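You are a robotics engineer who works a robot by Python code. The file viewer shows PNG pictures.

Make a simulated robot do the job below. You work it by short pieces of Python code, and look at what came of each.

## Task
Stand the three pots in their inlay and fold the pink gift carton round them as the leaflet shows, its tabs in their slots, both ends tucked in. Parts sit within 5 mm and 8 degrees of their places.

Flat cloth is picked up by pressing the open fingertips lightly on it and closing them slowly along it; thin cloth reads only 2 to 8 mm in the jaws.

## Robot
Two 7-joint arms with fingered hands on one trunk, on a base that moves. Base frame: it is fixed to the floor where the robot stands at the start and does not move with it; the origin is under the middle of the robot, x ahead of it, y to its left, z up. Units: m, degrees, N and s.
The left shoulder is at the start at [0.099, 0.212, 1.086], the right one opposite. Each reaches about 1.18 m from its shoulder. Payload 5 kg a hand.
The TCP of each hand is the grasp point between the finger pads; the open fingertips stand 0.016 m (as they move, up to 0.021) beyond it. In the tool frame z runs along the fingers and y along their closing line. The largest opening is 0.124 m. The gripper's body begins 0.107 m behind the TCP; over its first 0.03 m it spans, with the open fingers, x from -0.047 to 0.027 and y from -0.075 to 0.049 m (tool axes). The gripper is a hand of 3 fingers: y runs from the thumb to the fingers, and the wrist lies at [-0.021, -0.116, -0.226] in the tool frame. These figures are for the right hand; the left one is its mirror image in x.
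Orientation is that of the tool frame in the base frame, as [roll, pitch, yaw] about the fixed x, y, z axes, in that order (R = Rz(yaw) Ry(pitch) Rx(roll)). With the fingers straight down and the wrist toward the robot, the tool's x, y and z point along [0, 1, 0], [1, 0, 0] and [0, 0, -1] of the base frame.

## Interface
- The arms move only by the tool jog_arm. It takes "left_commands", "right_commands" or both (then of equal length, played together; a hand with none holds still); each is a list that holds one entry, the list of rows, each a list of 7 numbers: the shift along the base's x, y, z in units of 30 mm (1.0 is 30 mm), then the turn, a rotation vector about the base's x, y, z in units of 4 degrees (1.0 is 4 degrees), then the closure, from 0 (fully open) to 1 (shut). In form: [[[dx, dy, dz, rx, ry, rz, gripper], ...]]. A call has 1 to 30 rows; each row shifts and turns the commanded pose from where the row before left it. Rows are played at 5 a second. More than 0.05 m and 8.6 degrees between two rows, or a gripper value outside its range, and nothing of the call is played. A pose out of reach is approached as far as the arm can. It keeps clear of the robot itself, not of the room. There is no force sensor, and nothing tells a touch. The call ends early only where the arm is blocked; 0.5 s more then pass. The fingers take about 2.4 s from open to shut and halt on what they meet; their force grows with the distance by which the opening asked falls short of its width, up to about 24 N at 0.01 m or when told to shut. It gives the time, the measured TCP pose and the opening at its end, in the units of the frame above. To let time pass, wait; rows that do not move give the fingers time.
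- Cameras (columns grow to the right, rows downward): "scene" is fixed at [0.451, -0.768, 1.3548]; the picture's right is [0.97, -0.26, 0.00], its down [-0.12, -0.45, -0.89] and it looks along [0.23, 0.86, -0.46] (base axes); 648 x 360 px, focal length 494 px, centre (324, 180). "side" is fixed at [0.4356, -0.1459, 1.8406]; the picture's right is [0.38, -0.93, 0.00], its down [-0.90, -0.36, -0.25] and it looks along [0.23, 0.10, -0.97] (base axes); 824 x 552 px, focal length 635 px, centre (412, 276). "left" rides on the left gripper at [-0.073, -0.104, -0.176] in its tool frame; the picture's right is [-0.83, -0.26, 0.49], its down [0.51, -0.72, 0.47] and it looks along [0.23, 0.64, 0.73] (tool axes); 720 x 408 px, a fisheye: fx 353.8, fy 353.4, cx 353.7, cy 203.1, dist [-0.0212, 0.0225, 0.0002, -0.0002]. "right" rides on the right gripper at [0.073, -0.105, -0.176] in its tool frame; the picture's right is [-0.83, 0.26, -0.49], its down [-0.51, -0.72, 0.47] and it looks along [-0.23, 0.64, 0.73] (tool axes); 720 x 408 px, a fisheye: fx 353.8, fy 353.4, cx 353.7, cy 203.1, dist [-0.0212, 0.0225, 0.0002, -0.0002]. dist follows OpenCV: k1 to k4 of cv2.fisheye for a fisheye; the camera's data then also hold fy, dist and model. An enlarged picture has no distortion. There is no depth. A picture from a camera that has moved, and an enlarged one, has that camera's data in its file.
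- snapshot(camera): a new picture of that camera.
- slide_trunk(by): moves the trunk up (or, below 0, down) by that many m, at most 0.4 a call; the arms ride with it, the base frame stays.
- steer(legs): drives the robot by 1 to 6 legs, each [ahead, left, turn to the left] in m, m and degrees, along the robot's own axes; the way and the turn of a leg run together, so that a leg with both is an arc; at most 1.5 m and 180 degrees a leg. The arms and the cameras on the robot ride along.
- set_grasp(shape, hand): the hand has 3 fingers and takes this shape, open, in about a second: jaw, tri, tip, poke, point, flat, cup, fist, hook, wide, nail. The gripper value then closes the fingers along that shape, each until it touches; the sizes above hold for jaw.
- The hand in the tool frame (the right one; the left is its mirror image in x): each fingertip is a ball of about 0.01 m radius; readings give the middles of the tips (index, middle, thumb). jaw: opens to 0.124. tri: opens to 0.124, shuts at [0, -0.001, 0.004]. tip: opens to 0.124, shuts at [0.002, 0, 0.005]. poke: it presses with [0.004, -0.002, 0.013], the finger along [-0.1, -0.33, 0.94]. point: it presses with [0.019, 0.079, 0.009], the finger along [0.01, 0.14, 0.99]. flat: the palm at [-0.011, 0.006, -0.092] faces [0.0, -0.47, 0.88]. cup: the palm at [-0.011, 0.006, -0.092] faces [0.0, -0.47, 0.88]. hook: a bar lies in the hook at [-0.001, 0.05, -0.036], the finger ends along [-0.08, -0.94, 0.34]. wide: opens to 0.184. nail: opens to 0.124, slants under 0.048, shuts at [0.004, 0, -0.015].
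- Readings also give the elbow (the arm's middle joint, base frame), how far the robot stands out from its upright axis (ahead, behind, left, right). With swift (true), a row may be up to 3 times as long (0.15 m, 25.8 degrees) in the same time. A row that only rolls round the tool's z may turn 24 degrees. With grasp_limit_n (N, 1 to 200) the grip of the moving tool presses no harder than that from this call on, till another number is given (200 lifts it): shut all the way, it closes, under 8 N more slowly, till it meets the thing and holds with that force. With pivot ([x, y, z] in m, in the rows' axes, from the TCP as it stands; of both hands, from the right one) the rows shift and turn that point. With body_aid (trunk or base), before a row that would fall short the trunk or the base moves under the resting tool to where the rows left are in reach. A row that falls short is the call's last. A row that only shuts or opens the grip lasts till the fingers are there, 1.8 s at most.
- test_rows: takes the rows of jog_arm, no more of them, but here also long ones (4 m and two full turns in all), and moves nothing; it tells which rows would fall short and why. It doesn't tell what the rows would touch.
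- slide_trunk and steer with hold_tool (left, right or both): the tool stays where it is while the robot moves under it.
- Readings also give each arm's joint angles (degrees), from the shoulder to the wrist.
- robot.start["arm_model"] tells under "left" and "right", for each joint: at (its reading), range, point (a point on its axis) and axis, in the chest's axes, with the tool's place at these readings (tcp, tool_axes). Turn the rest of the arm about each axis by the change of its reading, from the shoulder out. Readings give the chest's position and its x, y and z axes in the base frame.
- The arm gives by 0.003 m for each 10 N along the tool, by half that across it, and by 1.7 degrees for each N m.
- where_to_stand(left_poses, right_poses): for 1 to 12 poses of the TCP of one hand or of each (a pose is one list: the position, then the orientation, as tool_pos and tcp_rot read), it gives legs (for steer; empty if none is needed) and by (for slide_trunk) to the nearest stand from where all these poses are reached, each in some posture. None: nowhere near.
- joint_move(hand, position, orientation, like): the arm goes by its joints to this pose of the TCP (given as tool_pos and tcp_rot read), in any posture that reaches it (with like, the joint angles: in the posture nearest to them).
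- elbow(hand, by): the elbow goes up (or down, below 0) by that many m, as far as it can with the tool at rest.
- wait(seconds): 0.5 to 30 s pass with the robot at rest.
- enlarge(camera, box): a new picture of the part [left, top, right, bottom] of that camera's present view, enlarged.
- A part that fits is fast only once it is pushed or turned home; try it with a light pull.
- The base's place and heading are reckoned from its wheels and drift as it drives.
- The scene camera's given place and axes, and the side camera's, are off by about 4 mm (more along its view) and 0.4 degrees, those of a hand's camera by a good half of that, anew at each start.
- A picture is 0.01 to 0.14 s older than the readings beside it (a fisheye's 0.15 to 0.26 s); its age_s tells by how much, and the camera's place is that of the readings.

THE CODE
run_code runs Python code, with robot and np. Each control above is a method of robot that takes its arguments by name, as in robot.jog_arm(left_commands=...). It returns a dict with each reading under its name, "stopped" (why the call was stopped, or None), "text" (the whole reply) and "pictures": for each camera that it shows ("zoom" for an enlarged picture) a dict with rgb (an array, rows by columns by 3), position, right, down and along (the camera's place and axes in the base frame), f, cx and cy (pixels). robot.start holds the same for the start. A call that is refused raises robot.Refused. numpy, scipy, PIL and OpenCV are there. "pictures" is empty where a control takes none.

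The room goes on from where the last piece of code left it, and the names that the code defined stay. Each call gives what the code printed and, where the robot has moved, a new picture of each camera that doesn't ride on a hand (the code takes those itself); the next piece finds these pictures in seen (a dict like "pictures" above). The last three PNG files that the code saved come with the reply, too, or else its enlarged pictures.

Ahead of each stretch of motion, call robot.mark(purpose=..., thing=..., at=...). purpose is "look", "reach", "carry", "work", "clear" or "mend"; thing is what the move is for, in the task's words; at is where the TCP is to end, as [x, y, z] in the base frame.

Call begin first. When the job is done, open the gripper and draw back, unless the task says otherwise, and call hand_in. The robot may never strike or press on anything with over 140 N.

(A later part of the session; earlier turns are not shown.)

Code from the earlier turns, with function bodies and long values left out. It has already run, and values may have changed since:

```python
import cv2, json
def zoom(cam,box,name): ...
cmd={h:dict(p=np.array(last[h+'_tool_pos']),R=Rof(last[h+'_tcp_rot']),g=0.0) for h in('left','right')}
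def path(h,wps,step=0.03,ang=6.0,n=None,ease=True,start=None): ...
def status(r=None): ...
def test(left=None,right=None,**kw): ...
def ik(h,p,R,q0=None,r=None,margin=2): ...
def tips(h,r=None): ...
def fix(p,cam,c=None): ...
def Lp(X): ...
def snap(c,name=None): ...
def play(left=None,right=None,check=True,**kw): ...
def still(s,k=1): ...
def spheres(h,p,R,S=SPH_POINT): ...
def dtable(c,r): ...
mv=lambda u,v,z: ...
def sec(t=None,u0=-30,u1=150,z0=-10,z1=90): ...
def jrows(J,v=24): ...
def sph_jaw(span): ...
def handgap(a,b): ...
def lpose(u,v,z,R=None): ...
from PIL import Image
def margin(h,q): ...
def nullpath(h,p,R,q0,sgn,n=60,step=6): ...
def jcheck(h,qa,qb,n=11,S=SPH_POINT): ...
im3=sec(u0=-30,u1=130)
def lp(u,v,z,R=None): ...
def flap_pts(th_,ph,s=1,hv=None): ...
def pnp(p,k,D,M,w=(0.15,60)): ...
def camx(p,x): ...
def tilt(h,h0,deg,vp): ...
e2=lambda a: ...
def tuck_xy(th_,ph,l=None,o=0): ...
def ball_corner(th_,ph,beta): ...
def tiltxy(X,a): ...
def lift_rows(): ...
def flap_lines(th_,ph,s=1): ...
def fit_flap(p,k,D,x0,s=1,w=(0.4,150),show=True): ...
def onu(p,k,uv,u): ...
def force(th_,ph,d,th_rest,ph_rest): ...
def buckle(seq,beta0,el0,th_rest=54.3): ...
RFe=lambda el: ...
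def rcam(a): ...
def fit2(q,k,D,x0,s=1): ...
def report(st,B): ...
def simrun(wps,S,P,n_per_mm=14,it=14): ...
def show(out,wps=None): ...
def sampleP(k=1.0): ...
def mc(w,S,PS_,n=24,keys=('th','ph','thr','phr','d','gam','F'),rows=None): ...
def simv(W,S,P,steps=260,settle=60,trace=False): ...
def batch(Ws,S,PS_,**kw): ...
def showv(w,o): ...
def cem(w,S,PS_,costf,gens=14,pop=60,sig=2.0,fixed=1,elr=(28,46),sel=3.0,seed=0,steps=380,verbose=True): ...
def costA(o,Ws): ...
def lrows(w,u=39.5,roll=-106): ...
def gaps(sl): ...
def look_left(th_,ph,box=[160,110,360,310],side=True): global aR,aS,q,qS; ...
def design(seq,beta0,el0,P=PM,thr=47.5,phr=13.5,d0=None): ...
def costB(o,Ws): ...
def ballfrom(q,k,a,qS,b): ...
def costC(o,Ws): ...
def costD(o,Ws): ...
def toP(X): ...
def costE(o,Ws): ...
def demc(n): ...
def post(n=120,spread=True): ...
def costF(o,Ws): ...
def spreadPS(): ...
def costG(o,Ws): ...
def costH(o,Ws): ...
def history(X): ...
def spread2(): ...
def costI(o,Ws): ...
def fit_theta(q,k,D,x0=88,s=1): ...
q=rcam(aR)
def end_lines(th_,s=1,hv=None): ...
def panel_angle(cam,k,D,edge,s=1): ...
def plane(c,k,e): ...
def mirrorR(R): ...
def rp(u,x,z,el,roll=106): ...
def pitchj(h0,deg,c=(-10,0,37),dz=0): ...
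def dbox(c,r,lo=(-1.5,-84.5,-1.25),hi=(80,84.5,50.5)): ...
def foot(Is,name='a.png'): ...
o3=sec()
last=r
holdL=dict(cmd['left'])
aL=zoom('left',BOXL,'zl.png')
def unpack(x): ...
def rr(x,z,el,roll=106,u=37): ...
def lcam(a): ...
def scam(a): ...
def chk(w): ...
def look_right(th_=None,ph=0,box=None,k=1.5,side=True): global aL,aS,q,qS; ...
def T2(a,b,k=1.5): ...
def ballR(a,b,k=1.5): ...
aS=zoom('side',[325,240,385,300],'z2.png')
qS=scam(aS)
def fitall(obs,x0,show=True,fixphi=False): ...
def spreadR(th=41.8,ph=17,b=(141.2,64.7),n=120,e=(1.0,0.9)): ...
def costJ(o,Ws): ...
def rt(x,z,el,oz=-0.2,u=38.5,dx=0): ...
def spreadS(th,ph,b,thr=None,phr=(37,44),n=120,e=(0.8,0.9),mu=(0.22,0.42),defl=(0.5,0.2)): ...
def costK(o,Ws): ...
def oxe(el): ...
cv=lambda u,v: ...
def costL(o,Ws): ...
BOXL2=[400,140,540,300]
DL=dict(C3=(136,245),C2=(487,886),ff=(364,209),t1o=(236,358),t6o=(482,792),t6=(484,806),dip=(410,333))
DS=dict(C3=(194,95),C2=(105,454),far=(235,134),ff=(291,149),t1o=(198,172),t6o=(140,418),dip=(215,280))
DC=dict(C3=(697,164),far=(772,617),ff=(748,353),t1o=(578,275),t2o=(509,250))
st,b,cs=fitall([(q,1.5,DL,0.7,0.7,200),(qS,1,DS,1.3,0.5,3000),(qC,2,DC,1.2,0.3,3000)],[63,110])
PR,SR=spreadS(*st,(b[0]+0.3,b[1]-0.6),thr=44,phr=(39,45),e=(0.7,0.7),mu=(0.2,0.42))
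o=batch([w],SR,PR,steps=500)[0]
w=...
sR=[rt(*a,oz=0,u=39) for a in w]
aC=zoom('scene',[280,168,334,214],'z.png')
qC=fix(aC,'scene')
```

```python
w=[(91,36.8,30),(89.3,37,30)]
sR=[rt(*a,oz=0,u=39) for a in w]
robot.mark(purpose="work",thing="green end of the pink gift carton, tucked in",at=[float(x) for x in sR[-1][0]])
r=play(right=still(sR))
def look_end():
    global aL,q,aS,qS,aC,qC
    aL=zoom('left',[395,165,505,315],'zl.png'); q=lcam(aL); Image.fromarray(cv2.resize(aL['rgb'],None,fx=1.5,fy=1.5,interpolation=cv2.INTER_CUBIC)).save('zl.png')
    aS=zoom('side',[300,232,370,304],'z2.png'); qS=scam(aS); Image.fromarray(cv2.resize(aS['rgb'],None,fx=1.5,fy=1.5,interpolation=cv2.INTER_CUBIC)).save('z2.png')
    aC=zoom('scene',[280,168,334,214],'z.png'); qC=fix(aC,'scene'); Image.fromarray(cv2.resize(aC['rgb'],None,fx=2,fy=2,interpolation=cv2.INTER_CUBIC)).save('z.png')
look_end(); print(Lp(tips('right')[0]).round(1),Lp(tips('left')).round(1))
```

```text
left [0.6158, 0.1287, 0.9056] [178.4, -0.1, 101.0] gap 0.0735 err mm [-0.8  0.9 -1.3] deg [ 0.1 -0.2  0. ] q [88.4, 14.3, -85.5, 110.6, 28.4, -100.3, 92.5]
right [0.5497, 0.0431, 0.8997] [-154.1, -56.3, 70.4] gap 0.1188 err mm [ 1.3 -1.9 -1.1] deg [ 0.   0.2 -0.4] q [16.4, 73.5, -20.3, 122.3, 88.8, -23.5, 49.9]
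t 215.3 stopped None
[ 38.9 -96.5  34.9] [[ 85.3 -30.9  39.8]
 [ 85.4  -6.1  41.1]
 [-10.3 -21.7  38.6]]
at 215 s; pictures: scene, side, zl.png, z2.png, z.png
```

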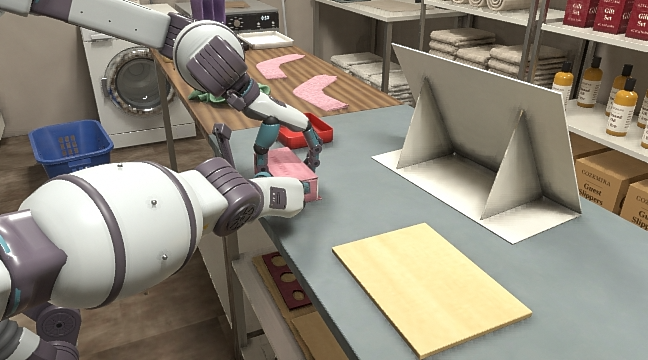

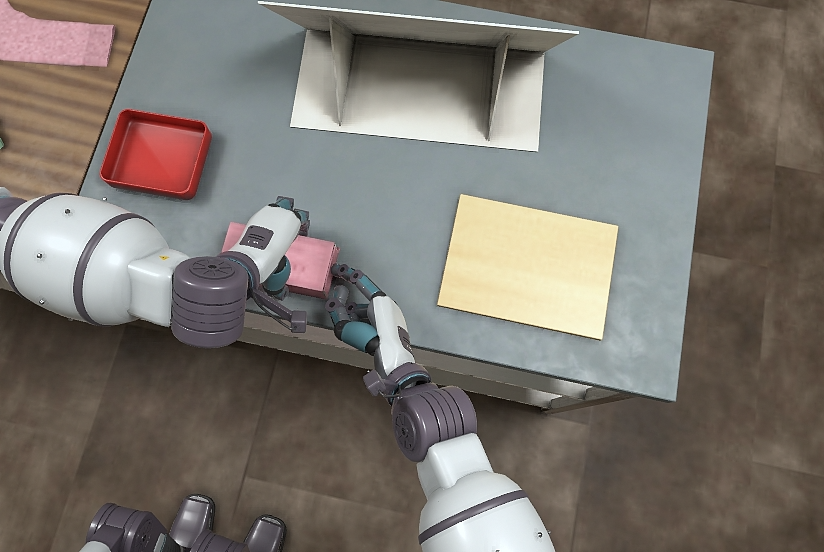

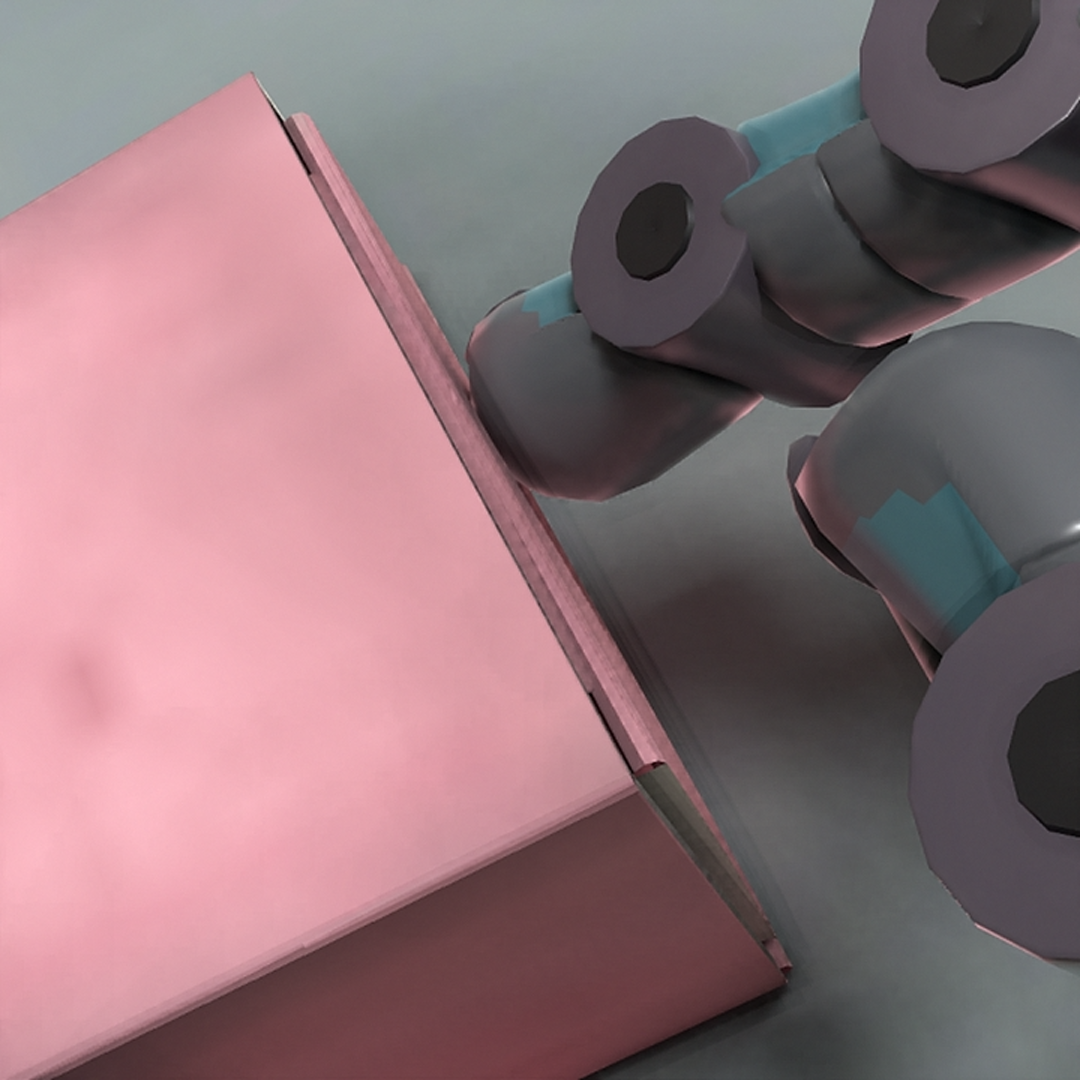

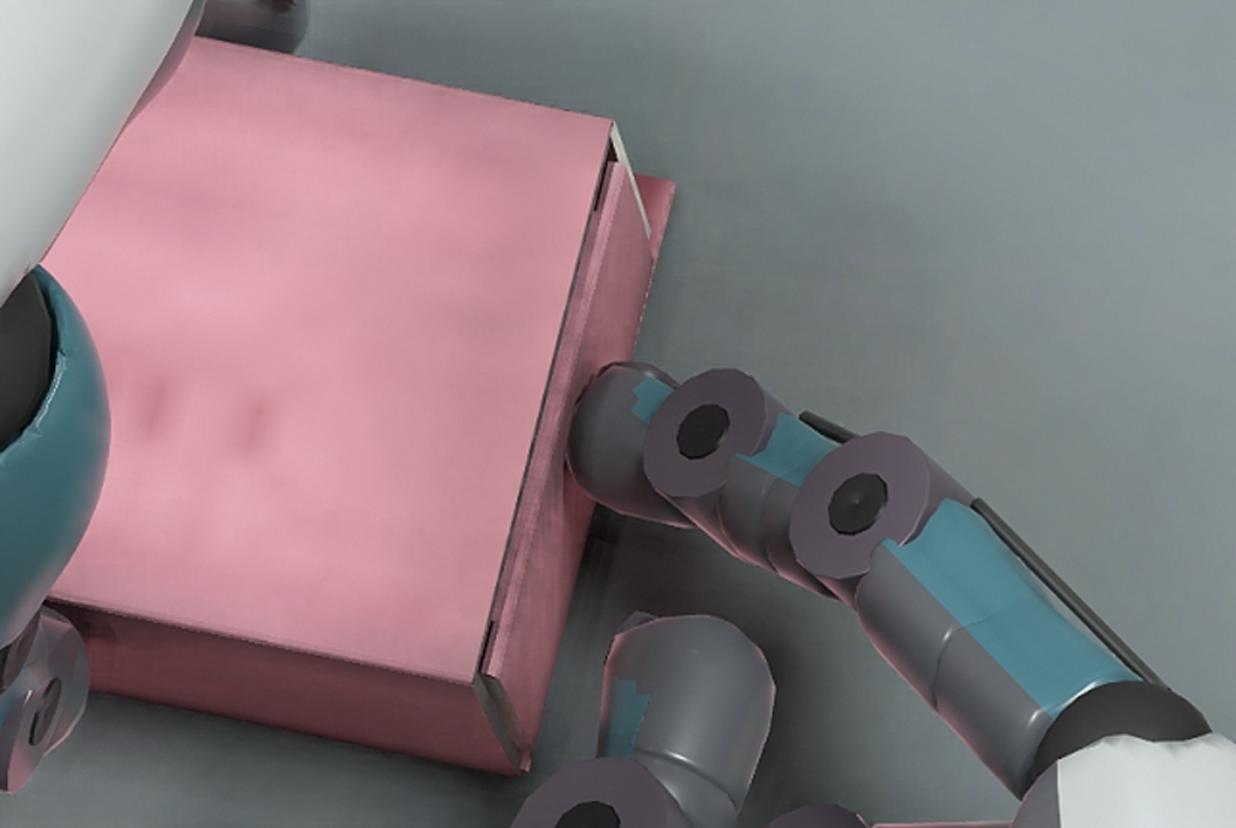

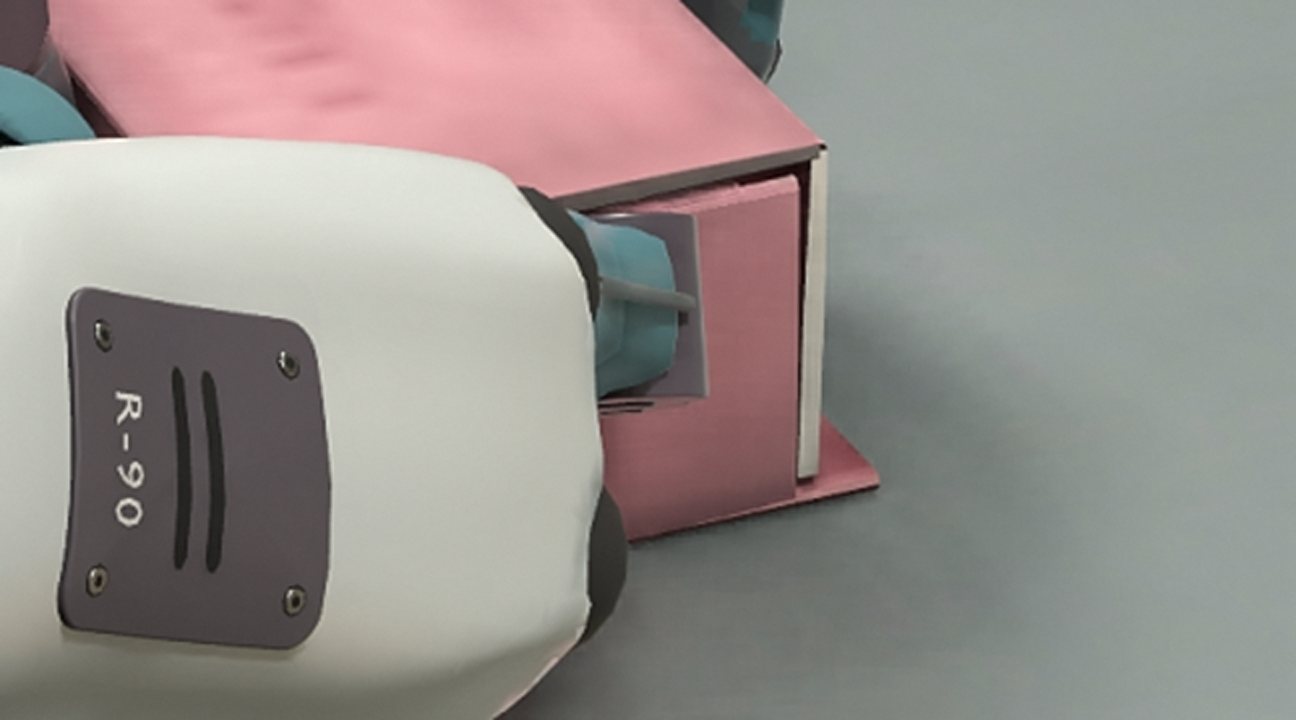

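```python
sR=[rt(87.4,37.2,30,oz=0,u=39)]
r=play(right=still(sR))
look_end(); print(Lp(tips('right')[0]).round(1),Lp(tips('left')).round(1))
```

```text
left [0.6156, 0.1287, 0.9057] [178.4, -0.1, 100.9] gap 0.0734 err mm [-1.   0.9 -1.2] deg [ 0.1 -0.2 -0.1] q [88.3, 14.3, -85.5, 110.6, 28.4, -100.3, 92.5]
right [0.5489, 0.0451, 0.9008] [-154.0, -56.2, 70.2] gap 0.0001 err mm [ 0.8 -1.7 -0.2] deg [-0.1  0.3 -0.5] q [16.6, 73.5, -20.4, 122.5, 88.1, -23.6, 50.8]
t 216.2 stopped None
[ 39.2 -93.6  36. ] [[ 85.1 -30.9  39.9]
 [ 85.2  -6.1  41.2]
 [-11.2 -20.4  38.9]]
at 216 s; pictures: scene, side, zl.png, z2.png, z.png
```

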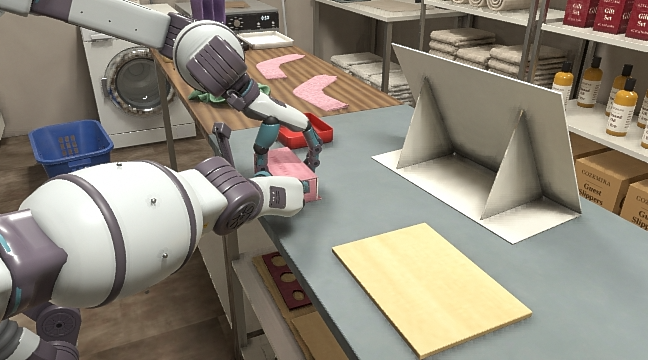

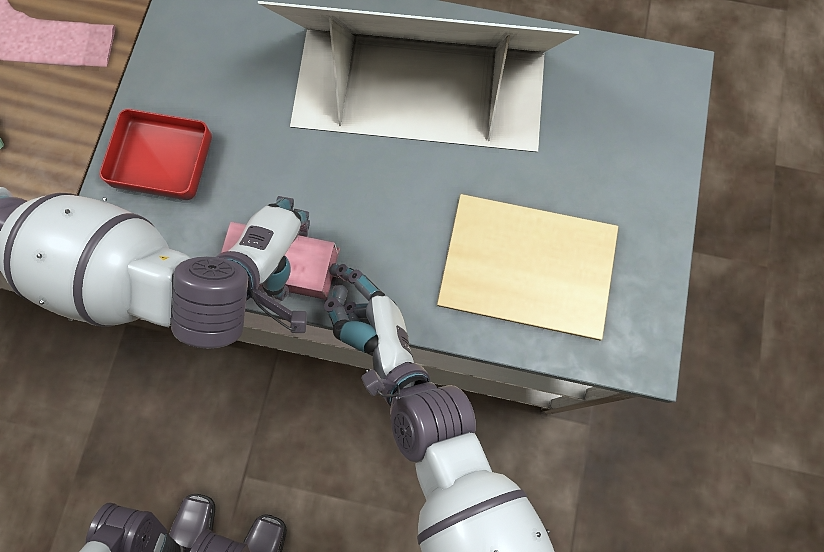

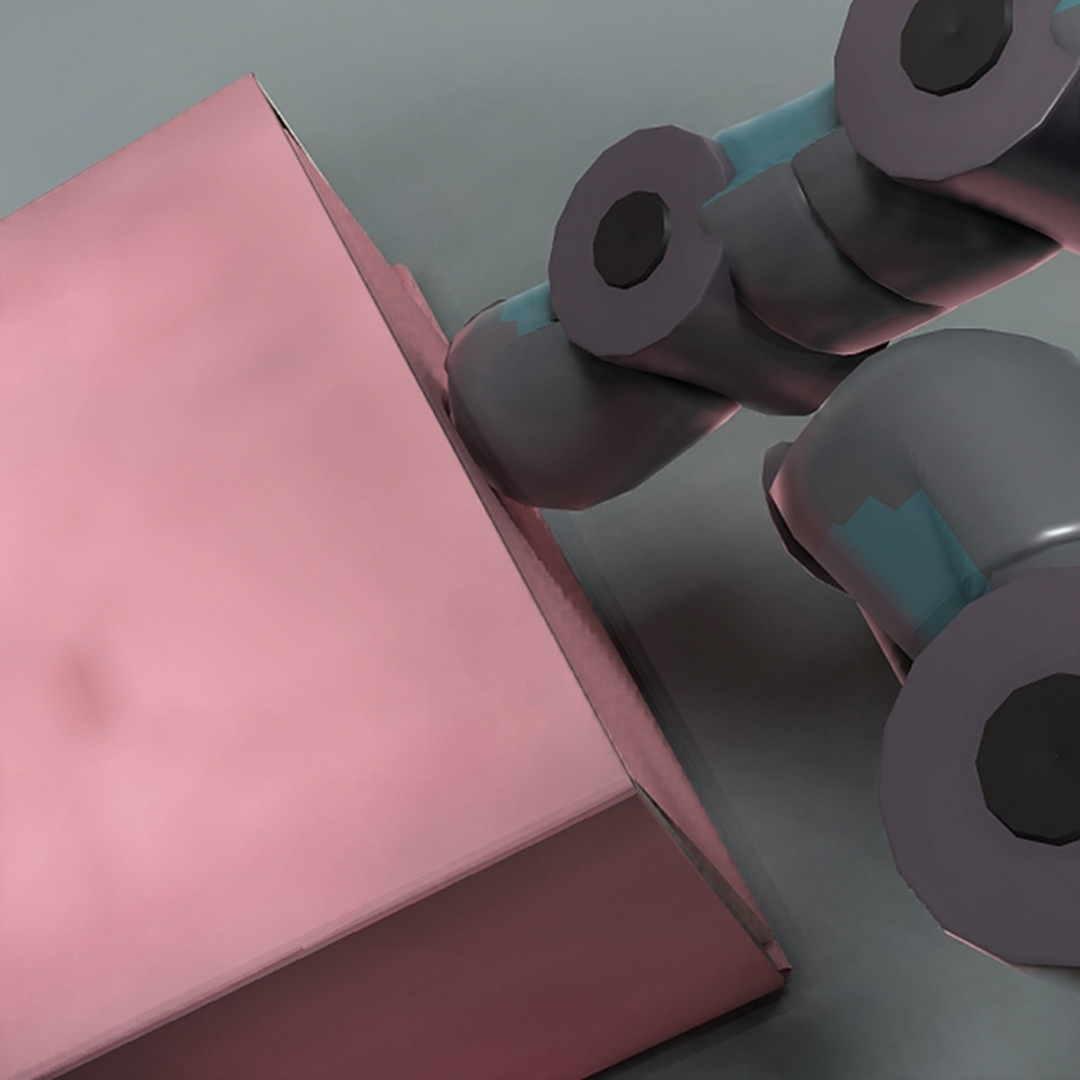

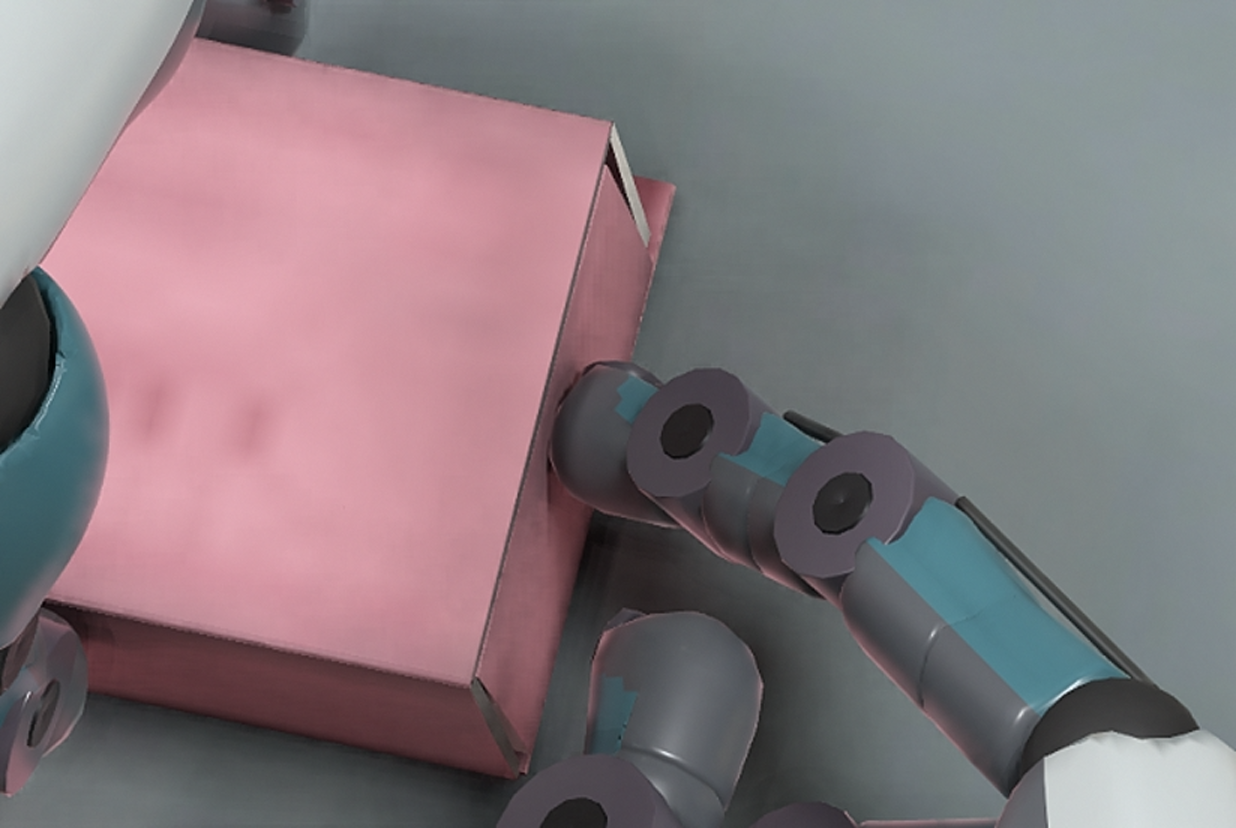

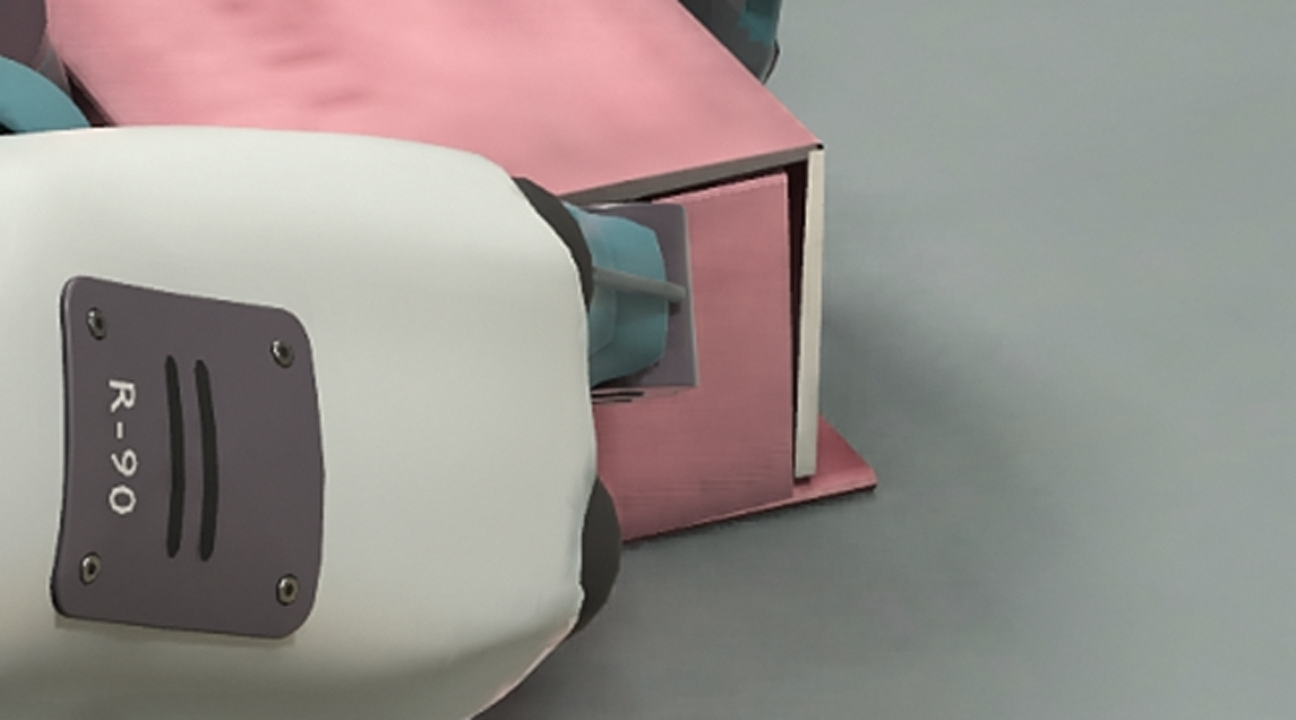

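```python
sR=[rt(92,37.5,30,oz=0,u=39),rt(98,40,30,oz=0,u=41)]
robot.mark(purpose="clear",thing="green end of the pink gift carton",at=[float(x) for x in sR[-1][0]])
r=play(right=still(sR))
look_end(); print(Lp(tips('right')[0]).round(1),Lp(tips('left')).round(1))
```

```text
left [0.6148, 0.1272, 0.9052] [178.4, 0.0, 100.8] gap 0.0734 err mm [-1.8 -0.6 -1.7] deg [ 0.  -0.2 -0.2] q [88.3, 14.3, -85.5, 110.6, 28.4, -100.2, 92.5]
right [0.5508, 0.0379, 0.9051] [-154.4, -56.5, 71.3] gap 0.0001 err mm [-1.3  1.1  1.3] deg [ 0.2 -0.   0.2] q [16.1, 74.0, -19.3, 121.8, 92.4, -23.9, 46.7]
t 217.1 stopped None
[ 38.1 -99.   40.2] [[ 84.  -32.3  39.4]
 [ 84.2  -7.5  40.7]
 [-11.5 -22.5  39.3]]
at 217 s; pictures: scene, side, zl.png, z2.png, z.png
```

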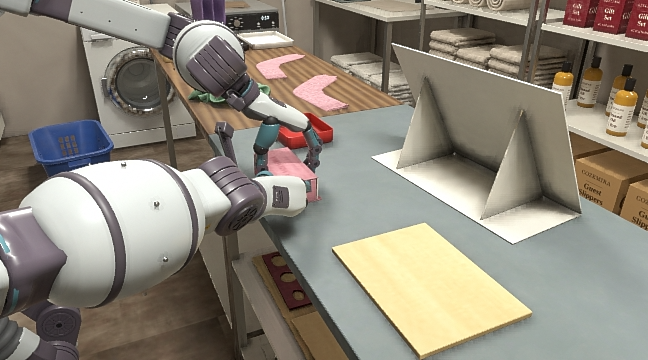

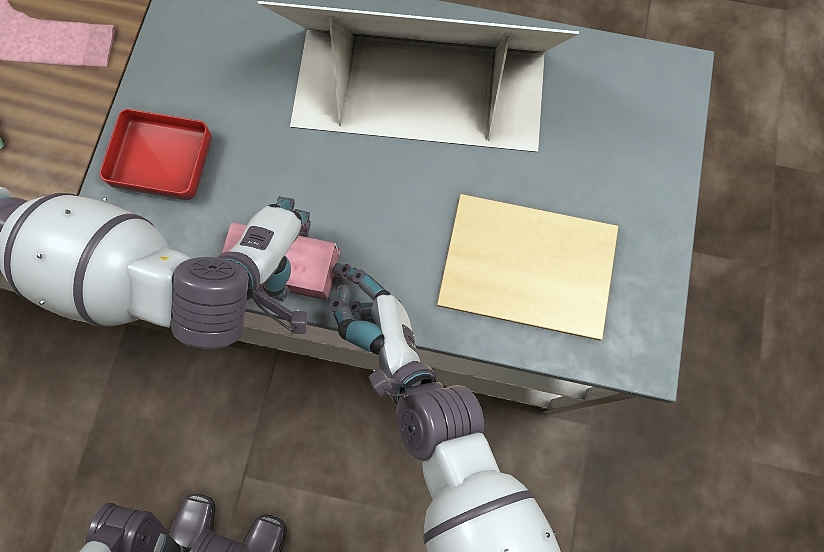

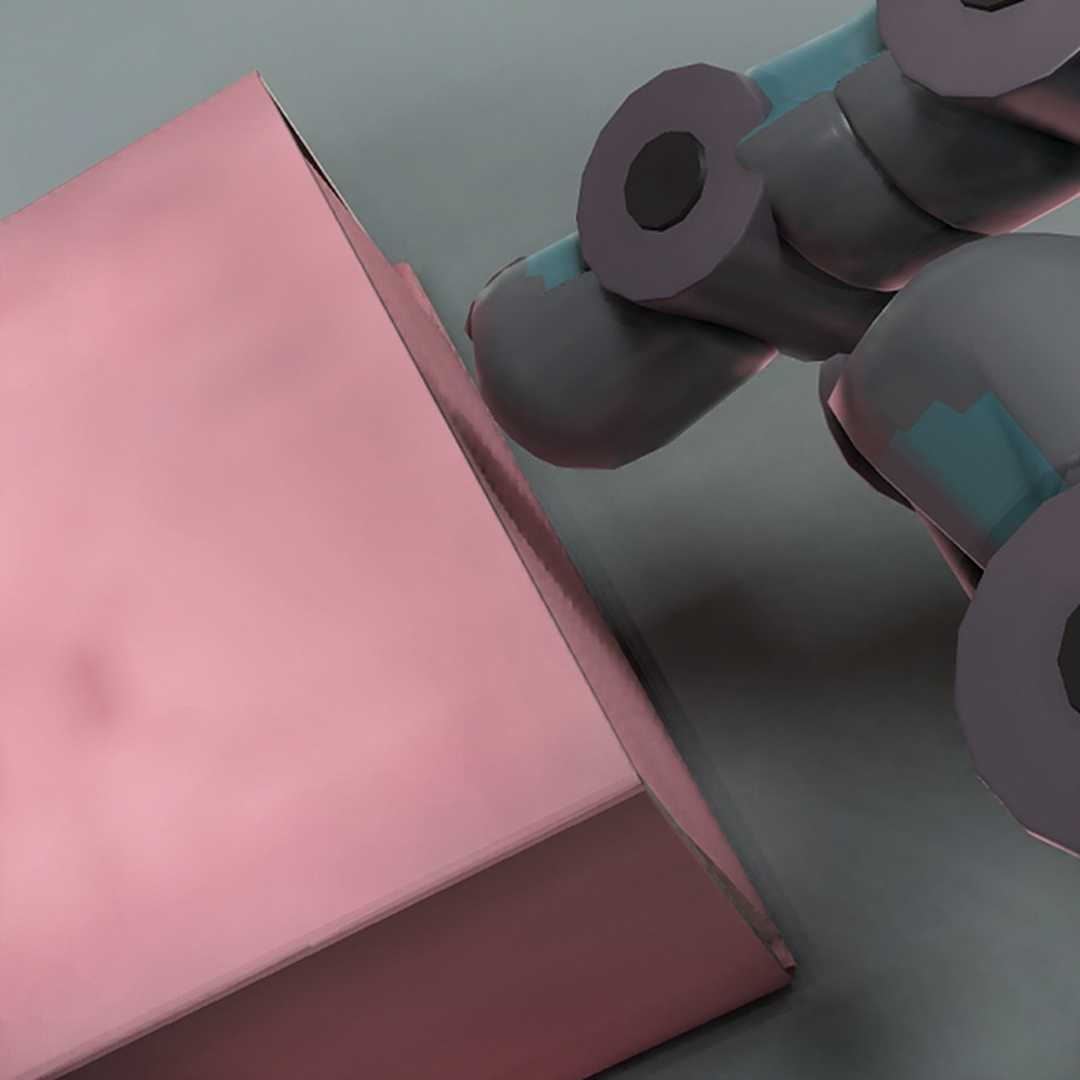

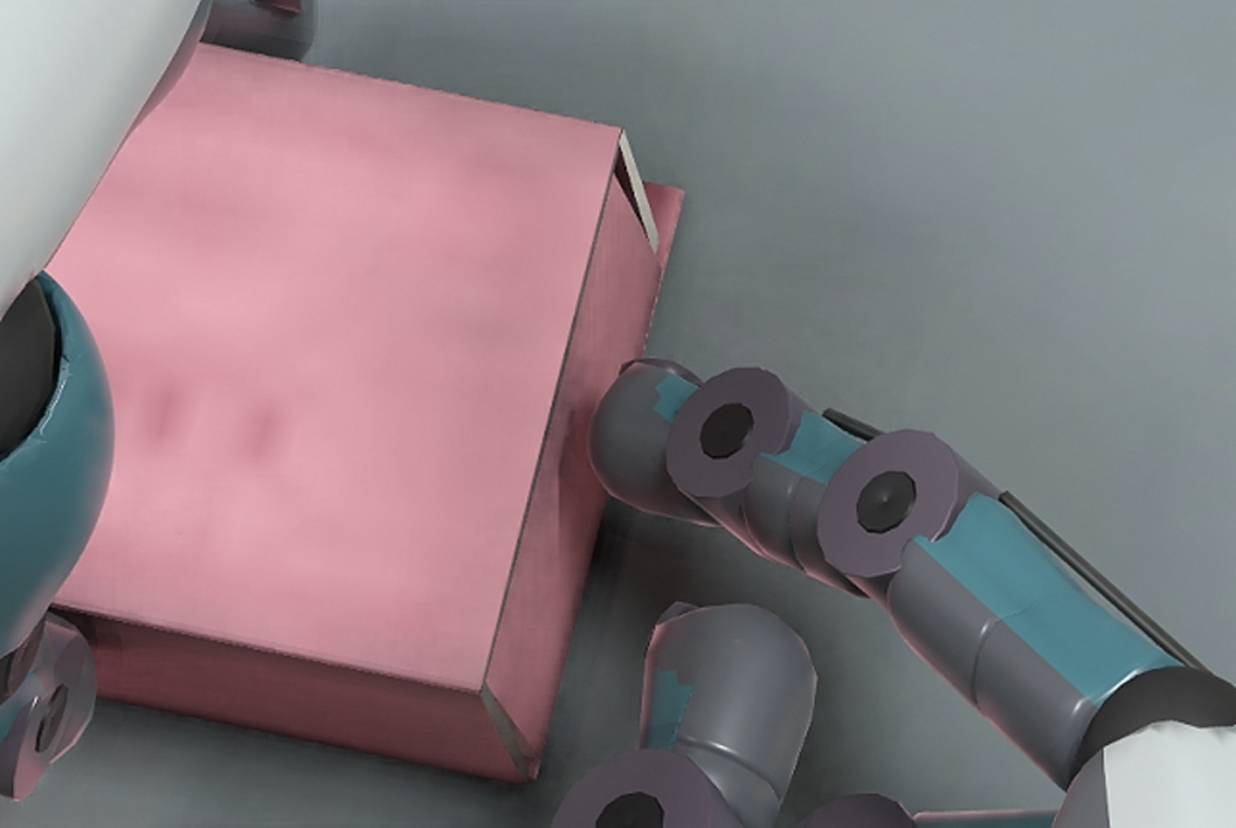

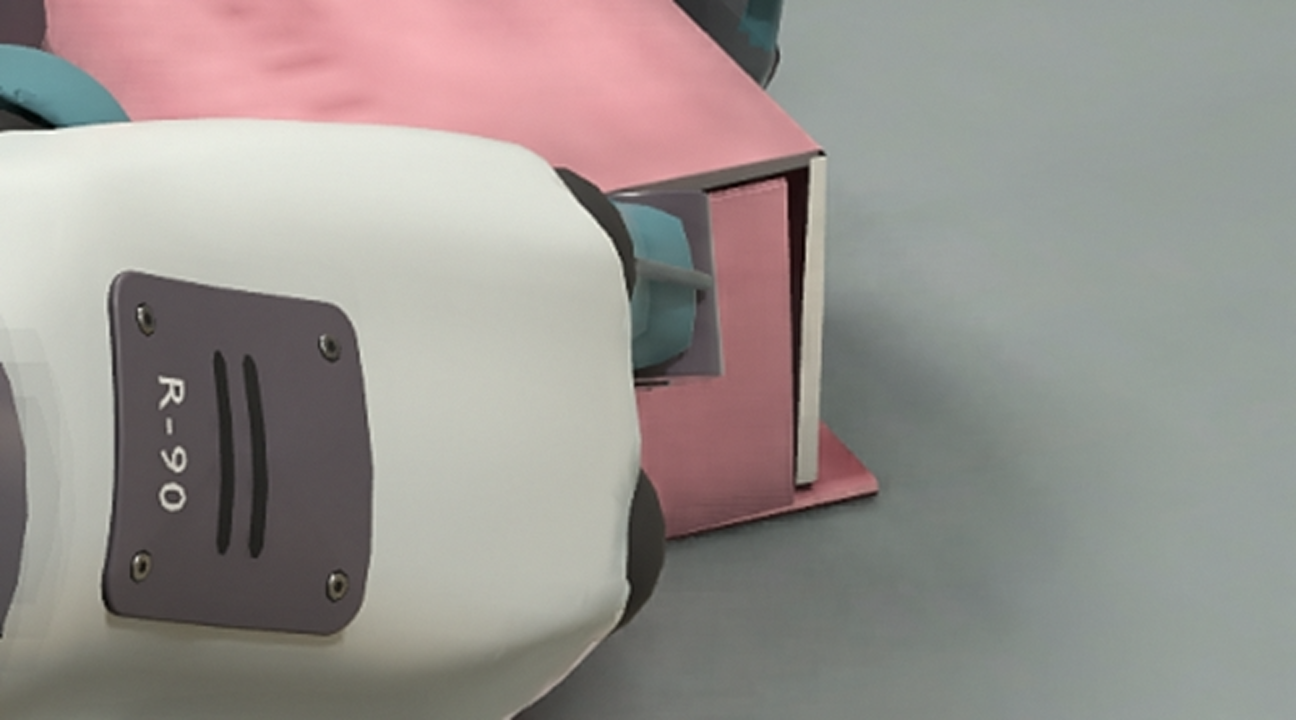

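```python
o4=sec(); foot([im3,o3,o4])
```

```text
at 217 s; pictures: sec.png, a.png
```

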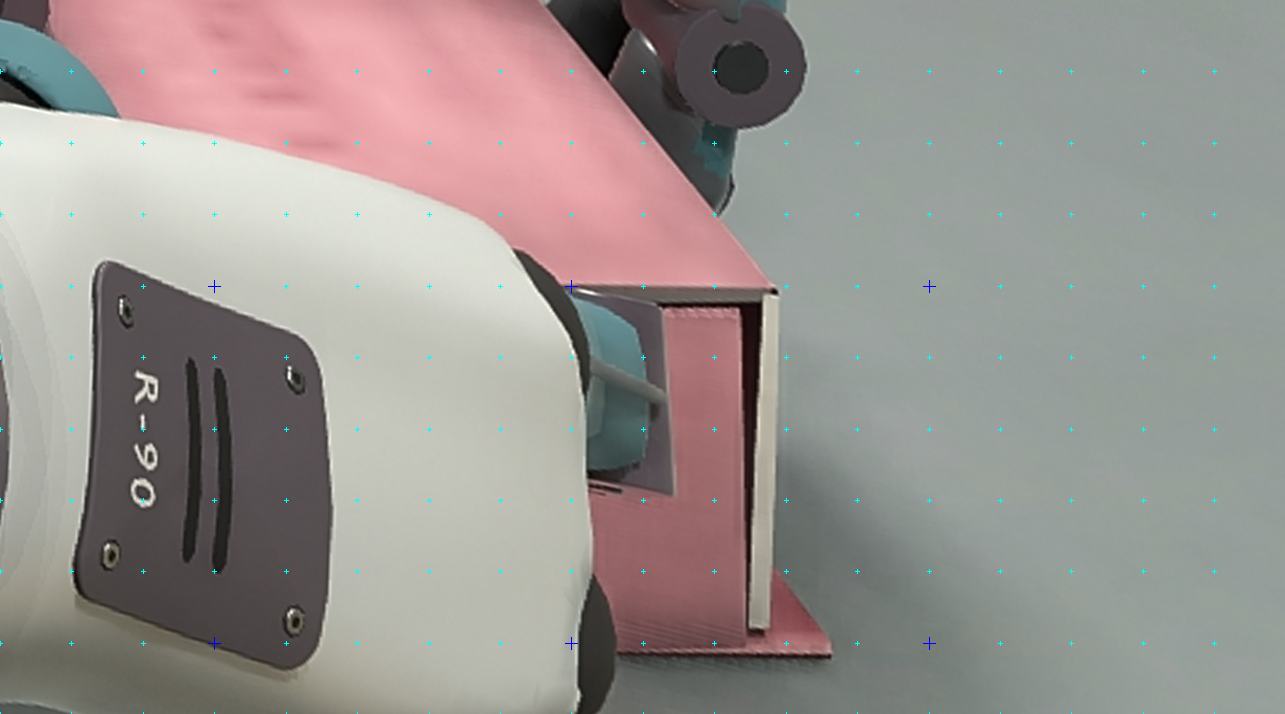

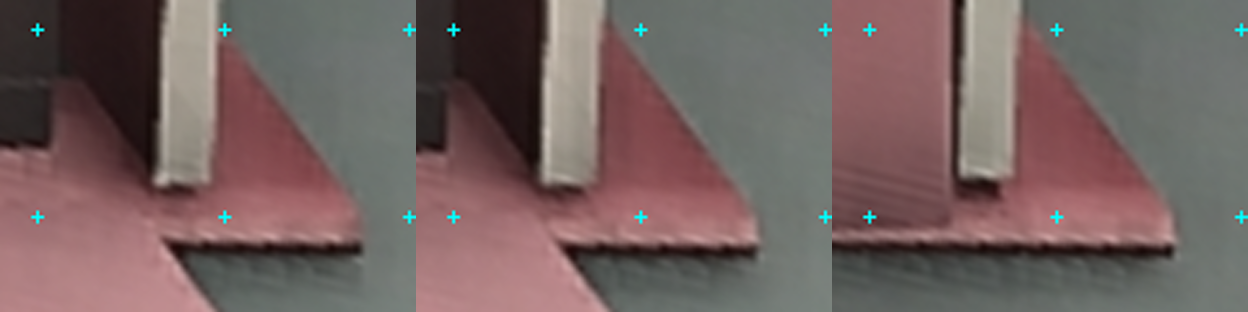

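```python
w=[(99,52,30,47),(94,64,30,57),(82,68,31,67),(72,65,32,72),(71,58.5,32,72.5),(71,55,32,72.5)]
sR=[rt(x,z,el,oz=0,u=u) for x,z,el,u in w]
for a in sR:
    c,r_=spheres('right',a[0],a[1]); d=dbox(c,r_); print(d[:2].round(0),round(d[2:].min()),handgap((c,r_),spheres('left',holdL['p'],holdL['R'],sph_jaw(112))))
robot.mark(purpose="work",thing="front wall of the pink gift carton, tabs pressed home in their slots",at=[float(x) for x in sR[-1][0]])
r=play(right=sR)
print(Lp(tips('right')[0]).round(1))
robot.mark(purpose="clear",thing="pink gift carton",at=[float(x) for x in holdL['p']])
r=play(left=[(holdL['p'],holdL['R'],0.22)],check=False)
print(Lp(tips('left')).round(1),Lp(tips('right')[0]).round(1))
o5=sec(); foot([o3,o4,o5])
```

```text
[ 8. 21.] 39 (68.1, (17, 18))
[10. 23.] 36 (61.6, (17, 18))
[ 9. 19.] 27 (46.1, (17, 18))
[ 6. 13.] 17 (32.3, (17, 18))
[-1.  6.] 13 (29.4, (17, 18))
[-4.  3.] 12 (28.6, (17, 18))
left [0.6148, 0.1272, 0.9052] [178.4, 0.0, 100.8] gap 0.0733 err mm [-1.8 -0.6 -1.7] deg [ 0.  -0.2 -0.2] q [88.3, 14.3, -85.5, 110.6, 28.4, -100.2, 92.5]
right [0.5772, 0.0692, 0.9209] [-156.7, -54.9, 73.0] gap 0.0001 err mm [-0.6 -0.2  2.2] deg [ 0.2 -0.4  0. ] q [25.7, 68.5, -23.1, 122.1, 79.7, -31.6, 58.1]
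t 218.8 stopped None
[ 69.7 -74.4  57.8]
left [0.6146, 0.1272, 0.9054] [178.4, 0.0, 100.9] gap 0.0943 err mm [-2.  -0.6 -1.5] deg [ 0.  -0.2 -0.1] q [88.3, 14.3, -85.5, 110.6, 28.3, -100.2, 92.5]
right [0.577, 0.0696, 0.9212] [-157.2, -54.9, 73.5] gap 0.0001 err mm [-0.8  0.2  2.5] deg [ 0.1 -0.6  0.1] q [25.7, 68.5, -23.1, 122.2, 79.7, -31.5, 58.0]
t 220.2 stopped None
[[ 96.7 -32.6  40.1]
 [ 95.2  -7.2  41.6]
 [-20.5 -23.1  38.8]] [ 70.6 -74.1  57.1]
at 220 s; pictures: scene, side, sec.png, a.png
```

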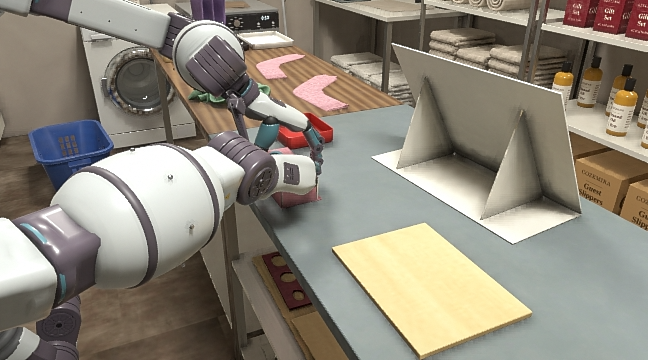

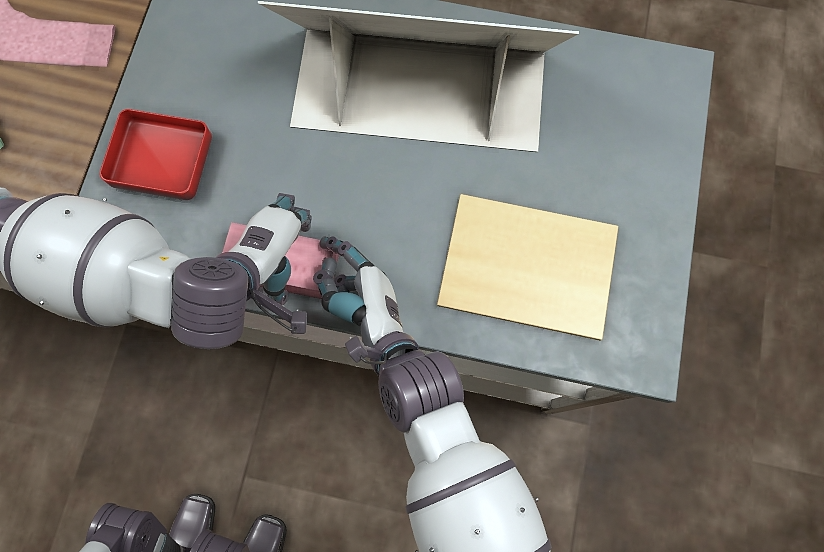

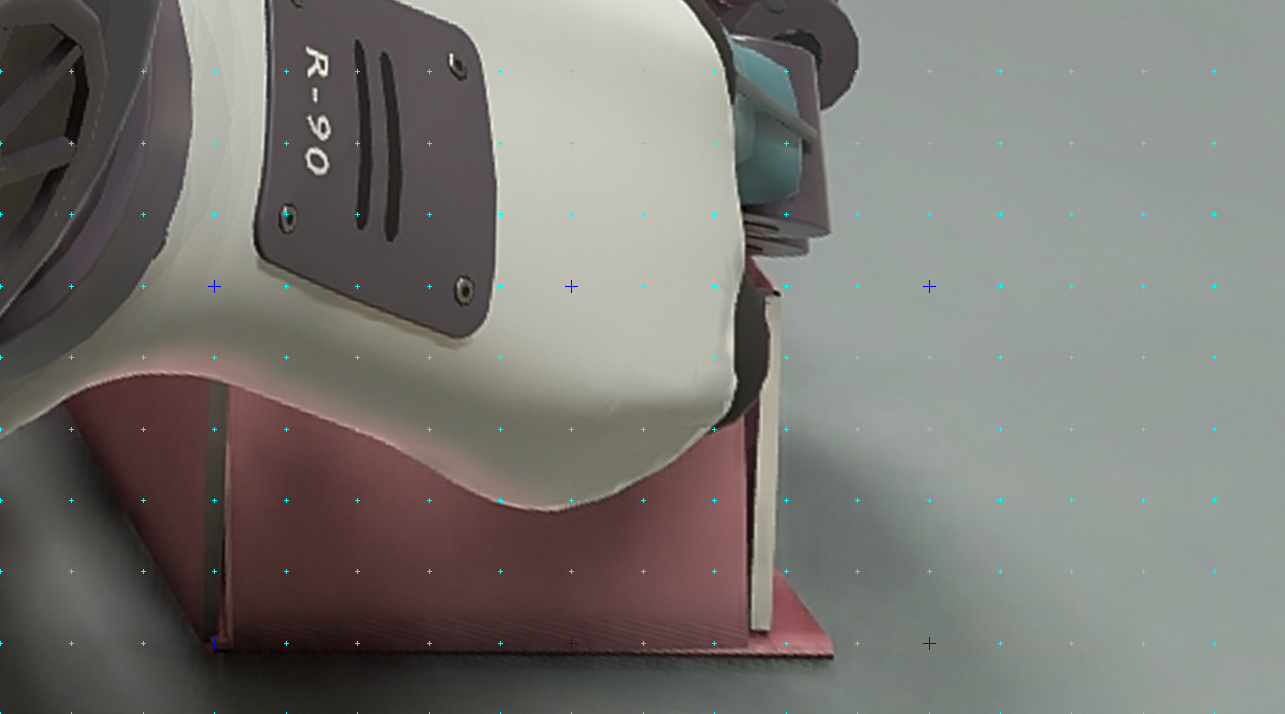

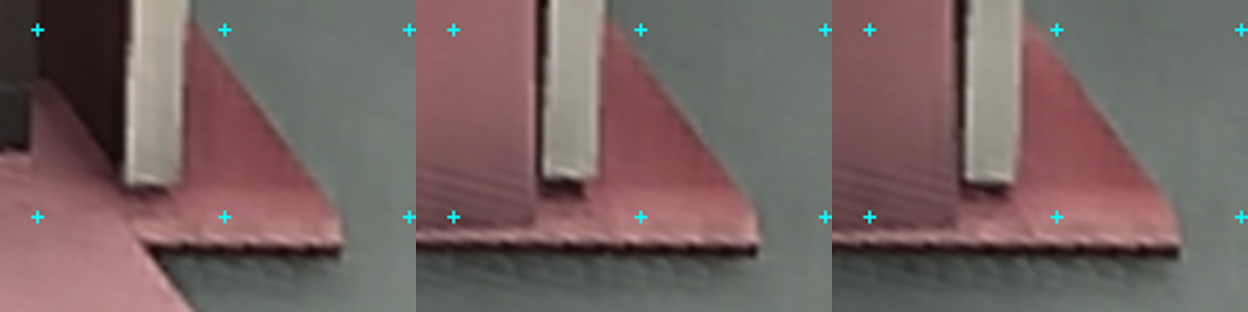

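```python
hl=cmd['left']
wL=[(hl['p']+mv(0,0,45),hl['R'],0.15),(hl['p']+mv(-5,45,85),hl['R'],0),(hl['p']+mv(-35,230,120),hl['R'],0)]
sL=path('left',wL,step=0.03)
wR=[rt(73,70,32,oz=0,u=72),rt(110,110,33,oz=0,u=55),rt(175,170,35,oz=0,u=25)]
sR=path('right',wR,n=len(sL)-1); sR=[(cmd['right']['p'],cmd['right']['R'],0)]+sR
ql=last['left_joint angles'];qr=last['right_joint angles']
for a,b in zip(sR,sL):
    cr,rr_=spheres('right',a[0],a[1]); cl,rl=spheres('left',b[0],b[1],sph_jaw(143.4-117*b[2]))
    qr,e1,_=ik('right',a[0],a[1],qr); ql,e2_,_=ik('left',b[0],b[1],ql)
    print('R box %.0f | L box %.0f | gap'%(dbox(cr,rr_).min(),dbox(cl,rl).min()),handgap((cr,rr_),(cl,rl)),round(margin('right',qr)),round(e1,1),round(margin('left',ql)),round(e2_,1))
t_=test(left=sL,right=sR)
```

```text
R box -4 | L box 7 | gap (26.8, (17, 18)) 22 0.0 14 0.0
R box 6 | L box 27 | gap (29.6, (17, 18)) 22 0.0 12 0.0
R box 20 | L box 49 | gap (47.4, (17, 18)) 21 0.0 10 0.0
R box 33 | L box 68 | gap (83.8, (17, 18)) 20 0.0 9 0.0
R box 47 | L box 77 | gap (119.0, (17, 18)) 20 0.0 9 0.0
R box 63 | L box 84 | gap (153.5, (17, 18)) 19 0.0 9 0.0
R box 78 | L box 90 | gap (188.6, (17, 18)) 19 0.0 9 0.0
R box 94 | L box 98 | gap (224.6, (6, 18)) 18 0.0 9 0.0
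R box 110 | L box 112 | gap (252.3, (6, 18)) 18 0.0 10 0.0
R box 126 | L box 129 | gap (283.5, (6, 18)) 18 0.0 10 0.0
R box 138 | L box 145 | gap (309.1, (6, 18)) 18 0.0 8 0.0
R box 143 | L box 153 | gap (321.7, (6, 18)) 18 0.0 7 0.0
every row is in reach
left fingertips at the last pose, as now bent (base frame): [[0.596, 0.349, 1.023], [0.591, 0.374, 1.024], [0.48, 0.336, 1.022]]
right fingertips at the last pose, as now bent (base frame): [[0.63, -0.028, 1.031], [0.551, -0.105, 1.065], [0.596, -0.052, 1.062]]
at 220 s; pictures: scene, side
```

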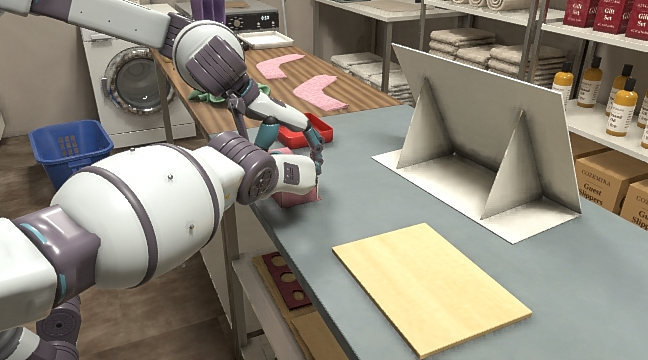

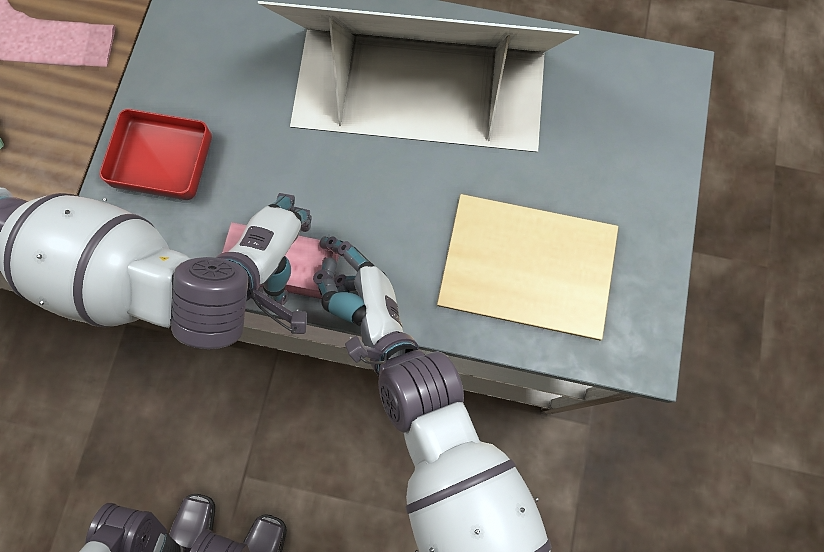

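```python
robot.mark(purpose="clear",thing="pink gift carton",at=[float(x) for x in sR[-1][0]])
r=play(left=sL,right=sR,check=False)
r=robot.set_grasp(shape='jaw',hand='right'); last=r; status()
o6=sec(); foot([im3,o5,o6])
pL=snap('left','zl.png')
```

```text
left [0.5381, 0.3469, 1.0251] [178.4, 0.1, 100.8] gap 0.1237 err mm [-0.3 -0.  -1.8] deg [-0.1 -0.2 -0.2] q [91.3, 43.1, -73.0, 137.2, 41.0, -102.9, 85.9]
right [0.5524, -0.042, 1.0332] [-158.2, -52.3, 73.9] gap 0.1192 err mm [ 1.4 -0.3 -0.4] deg [ 0.4  0.1 -0.3] q [34.7, 102.0, -35.6, 125.7, 136.0, -17.5, 19.7]
t 223.0 stopped None
left [0.5383, 0.3468, 1.0247] [178.4, 0.0, 100.9] gap 0.1237 err mm [-0.1 -0.1 -2.2] deg [ 0.  -0.2 -0.1] q [91.3, 42.9, -73.0, 137.2, 41.0, -103.0, 86.0]
right [0.5525, -0.0418, 1.033] [-158.0, -52.2, 73.9] gap 0.1137 err mm [ 1.5 -0.1 -0.6] deg [ 0.3  0.2 -0.1] q [34.6, 101.9, -35.5, 125.7, 135.9, -17.6, 19.7]
t 223.9 stopped None
at 224 s; pictures: scene, side, sec.png, a.png, zl.png
```

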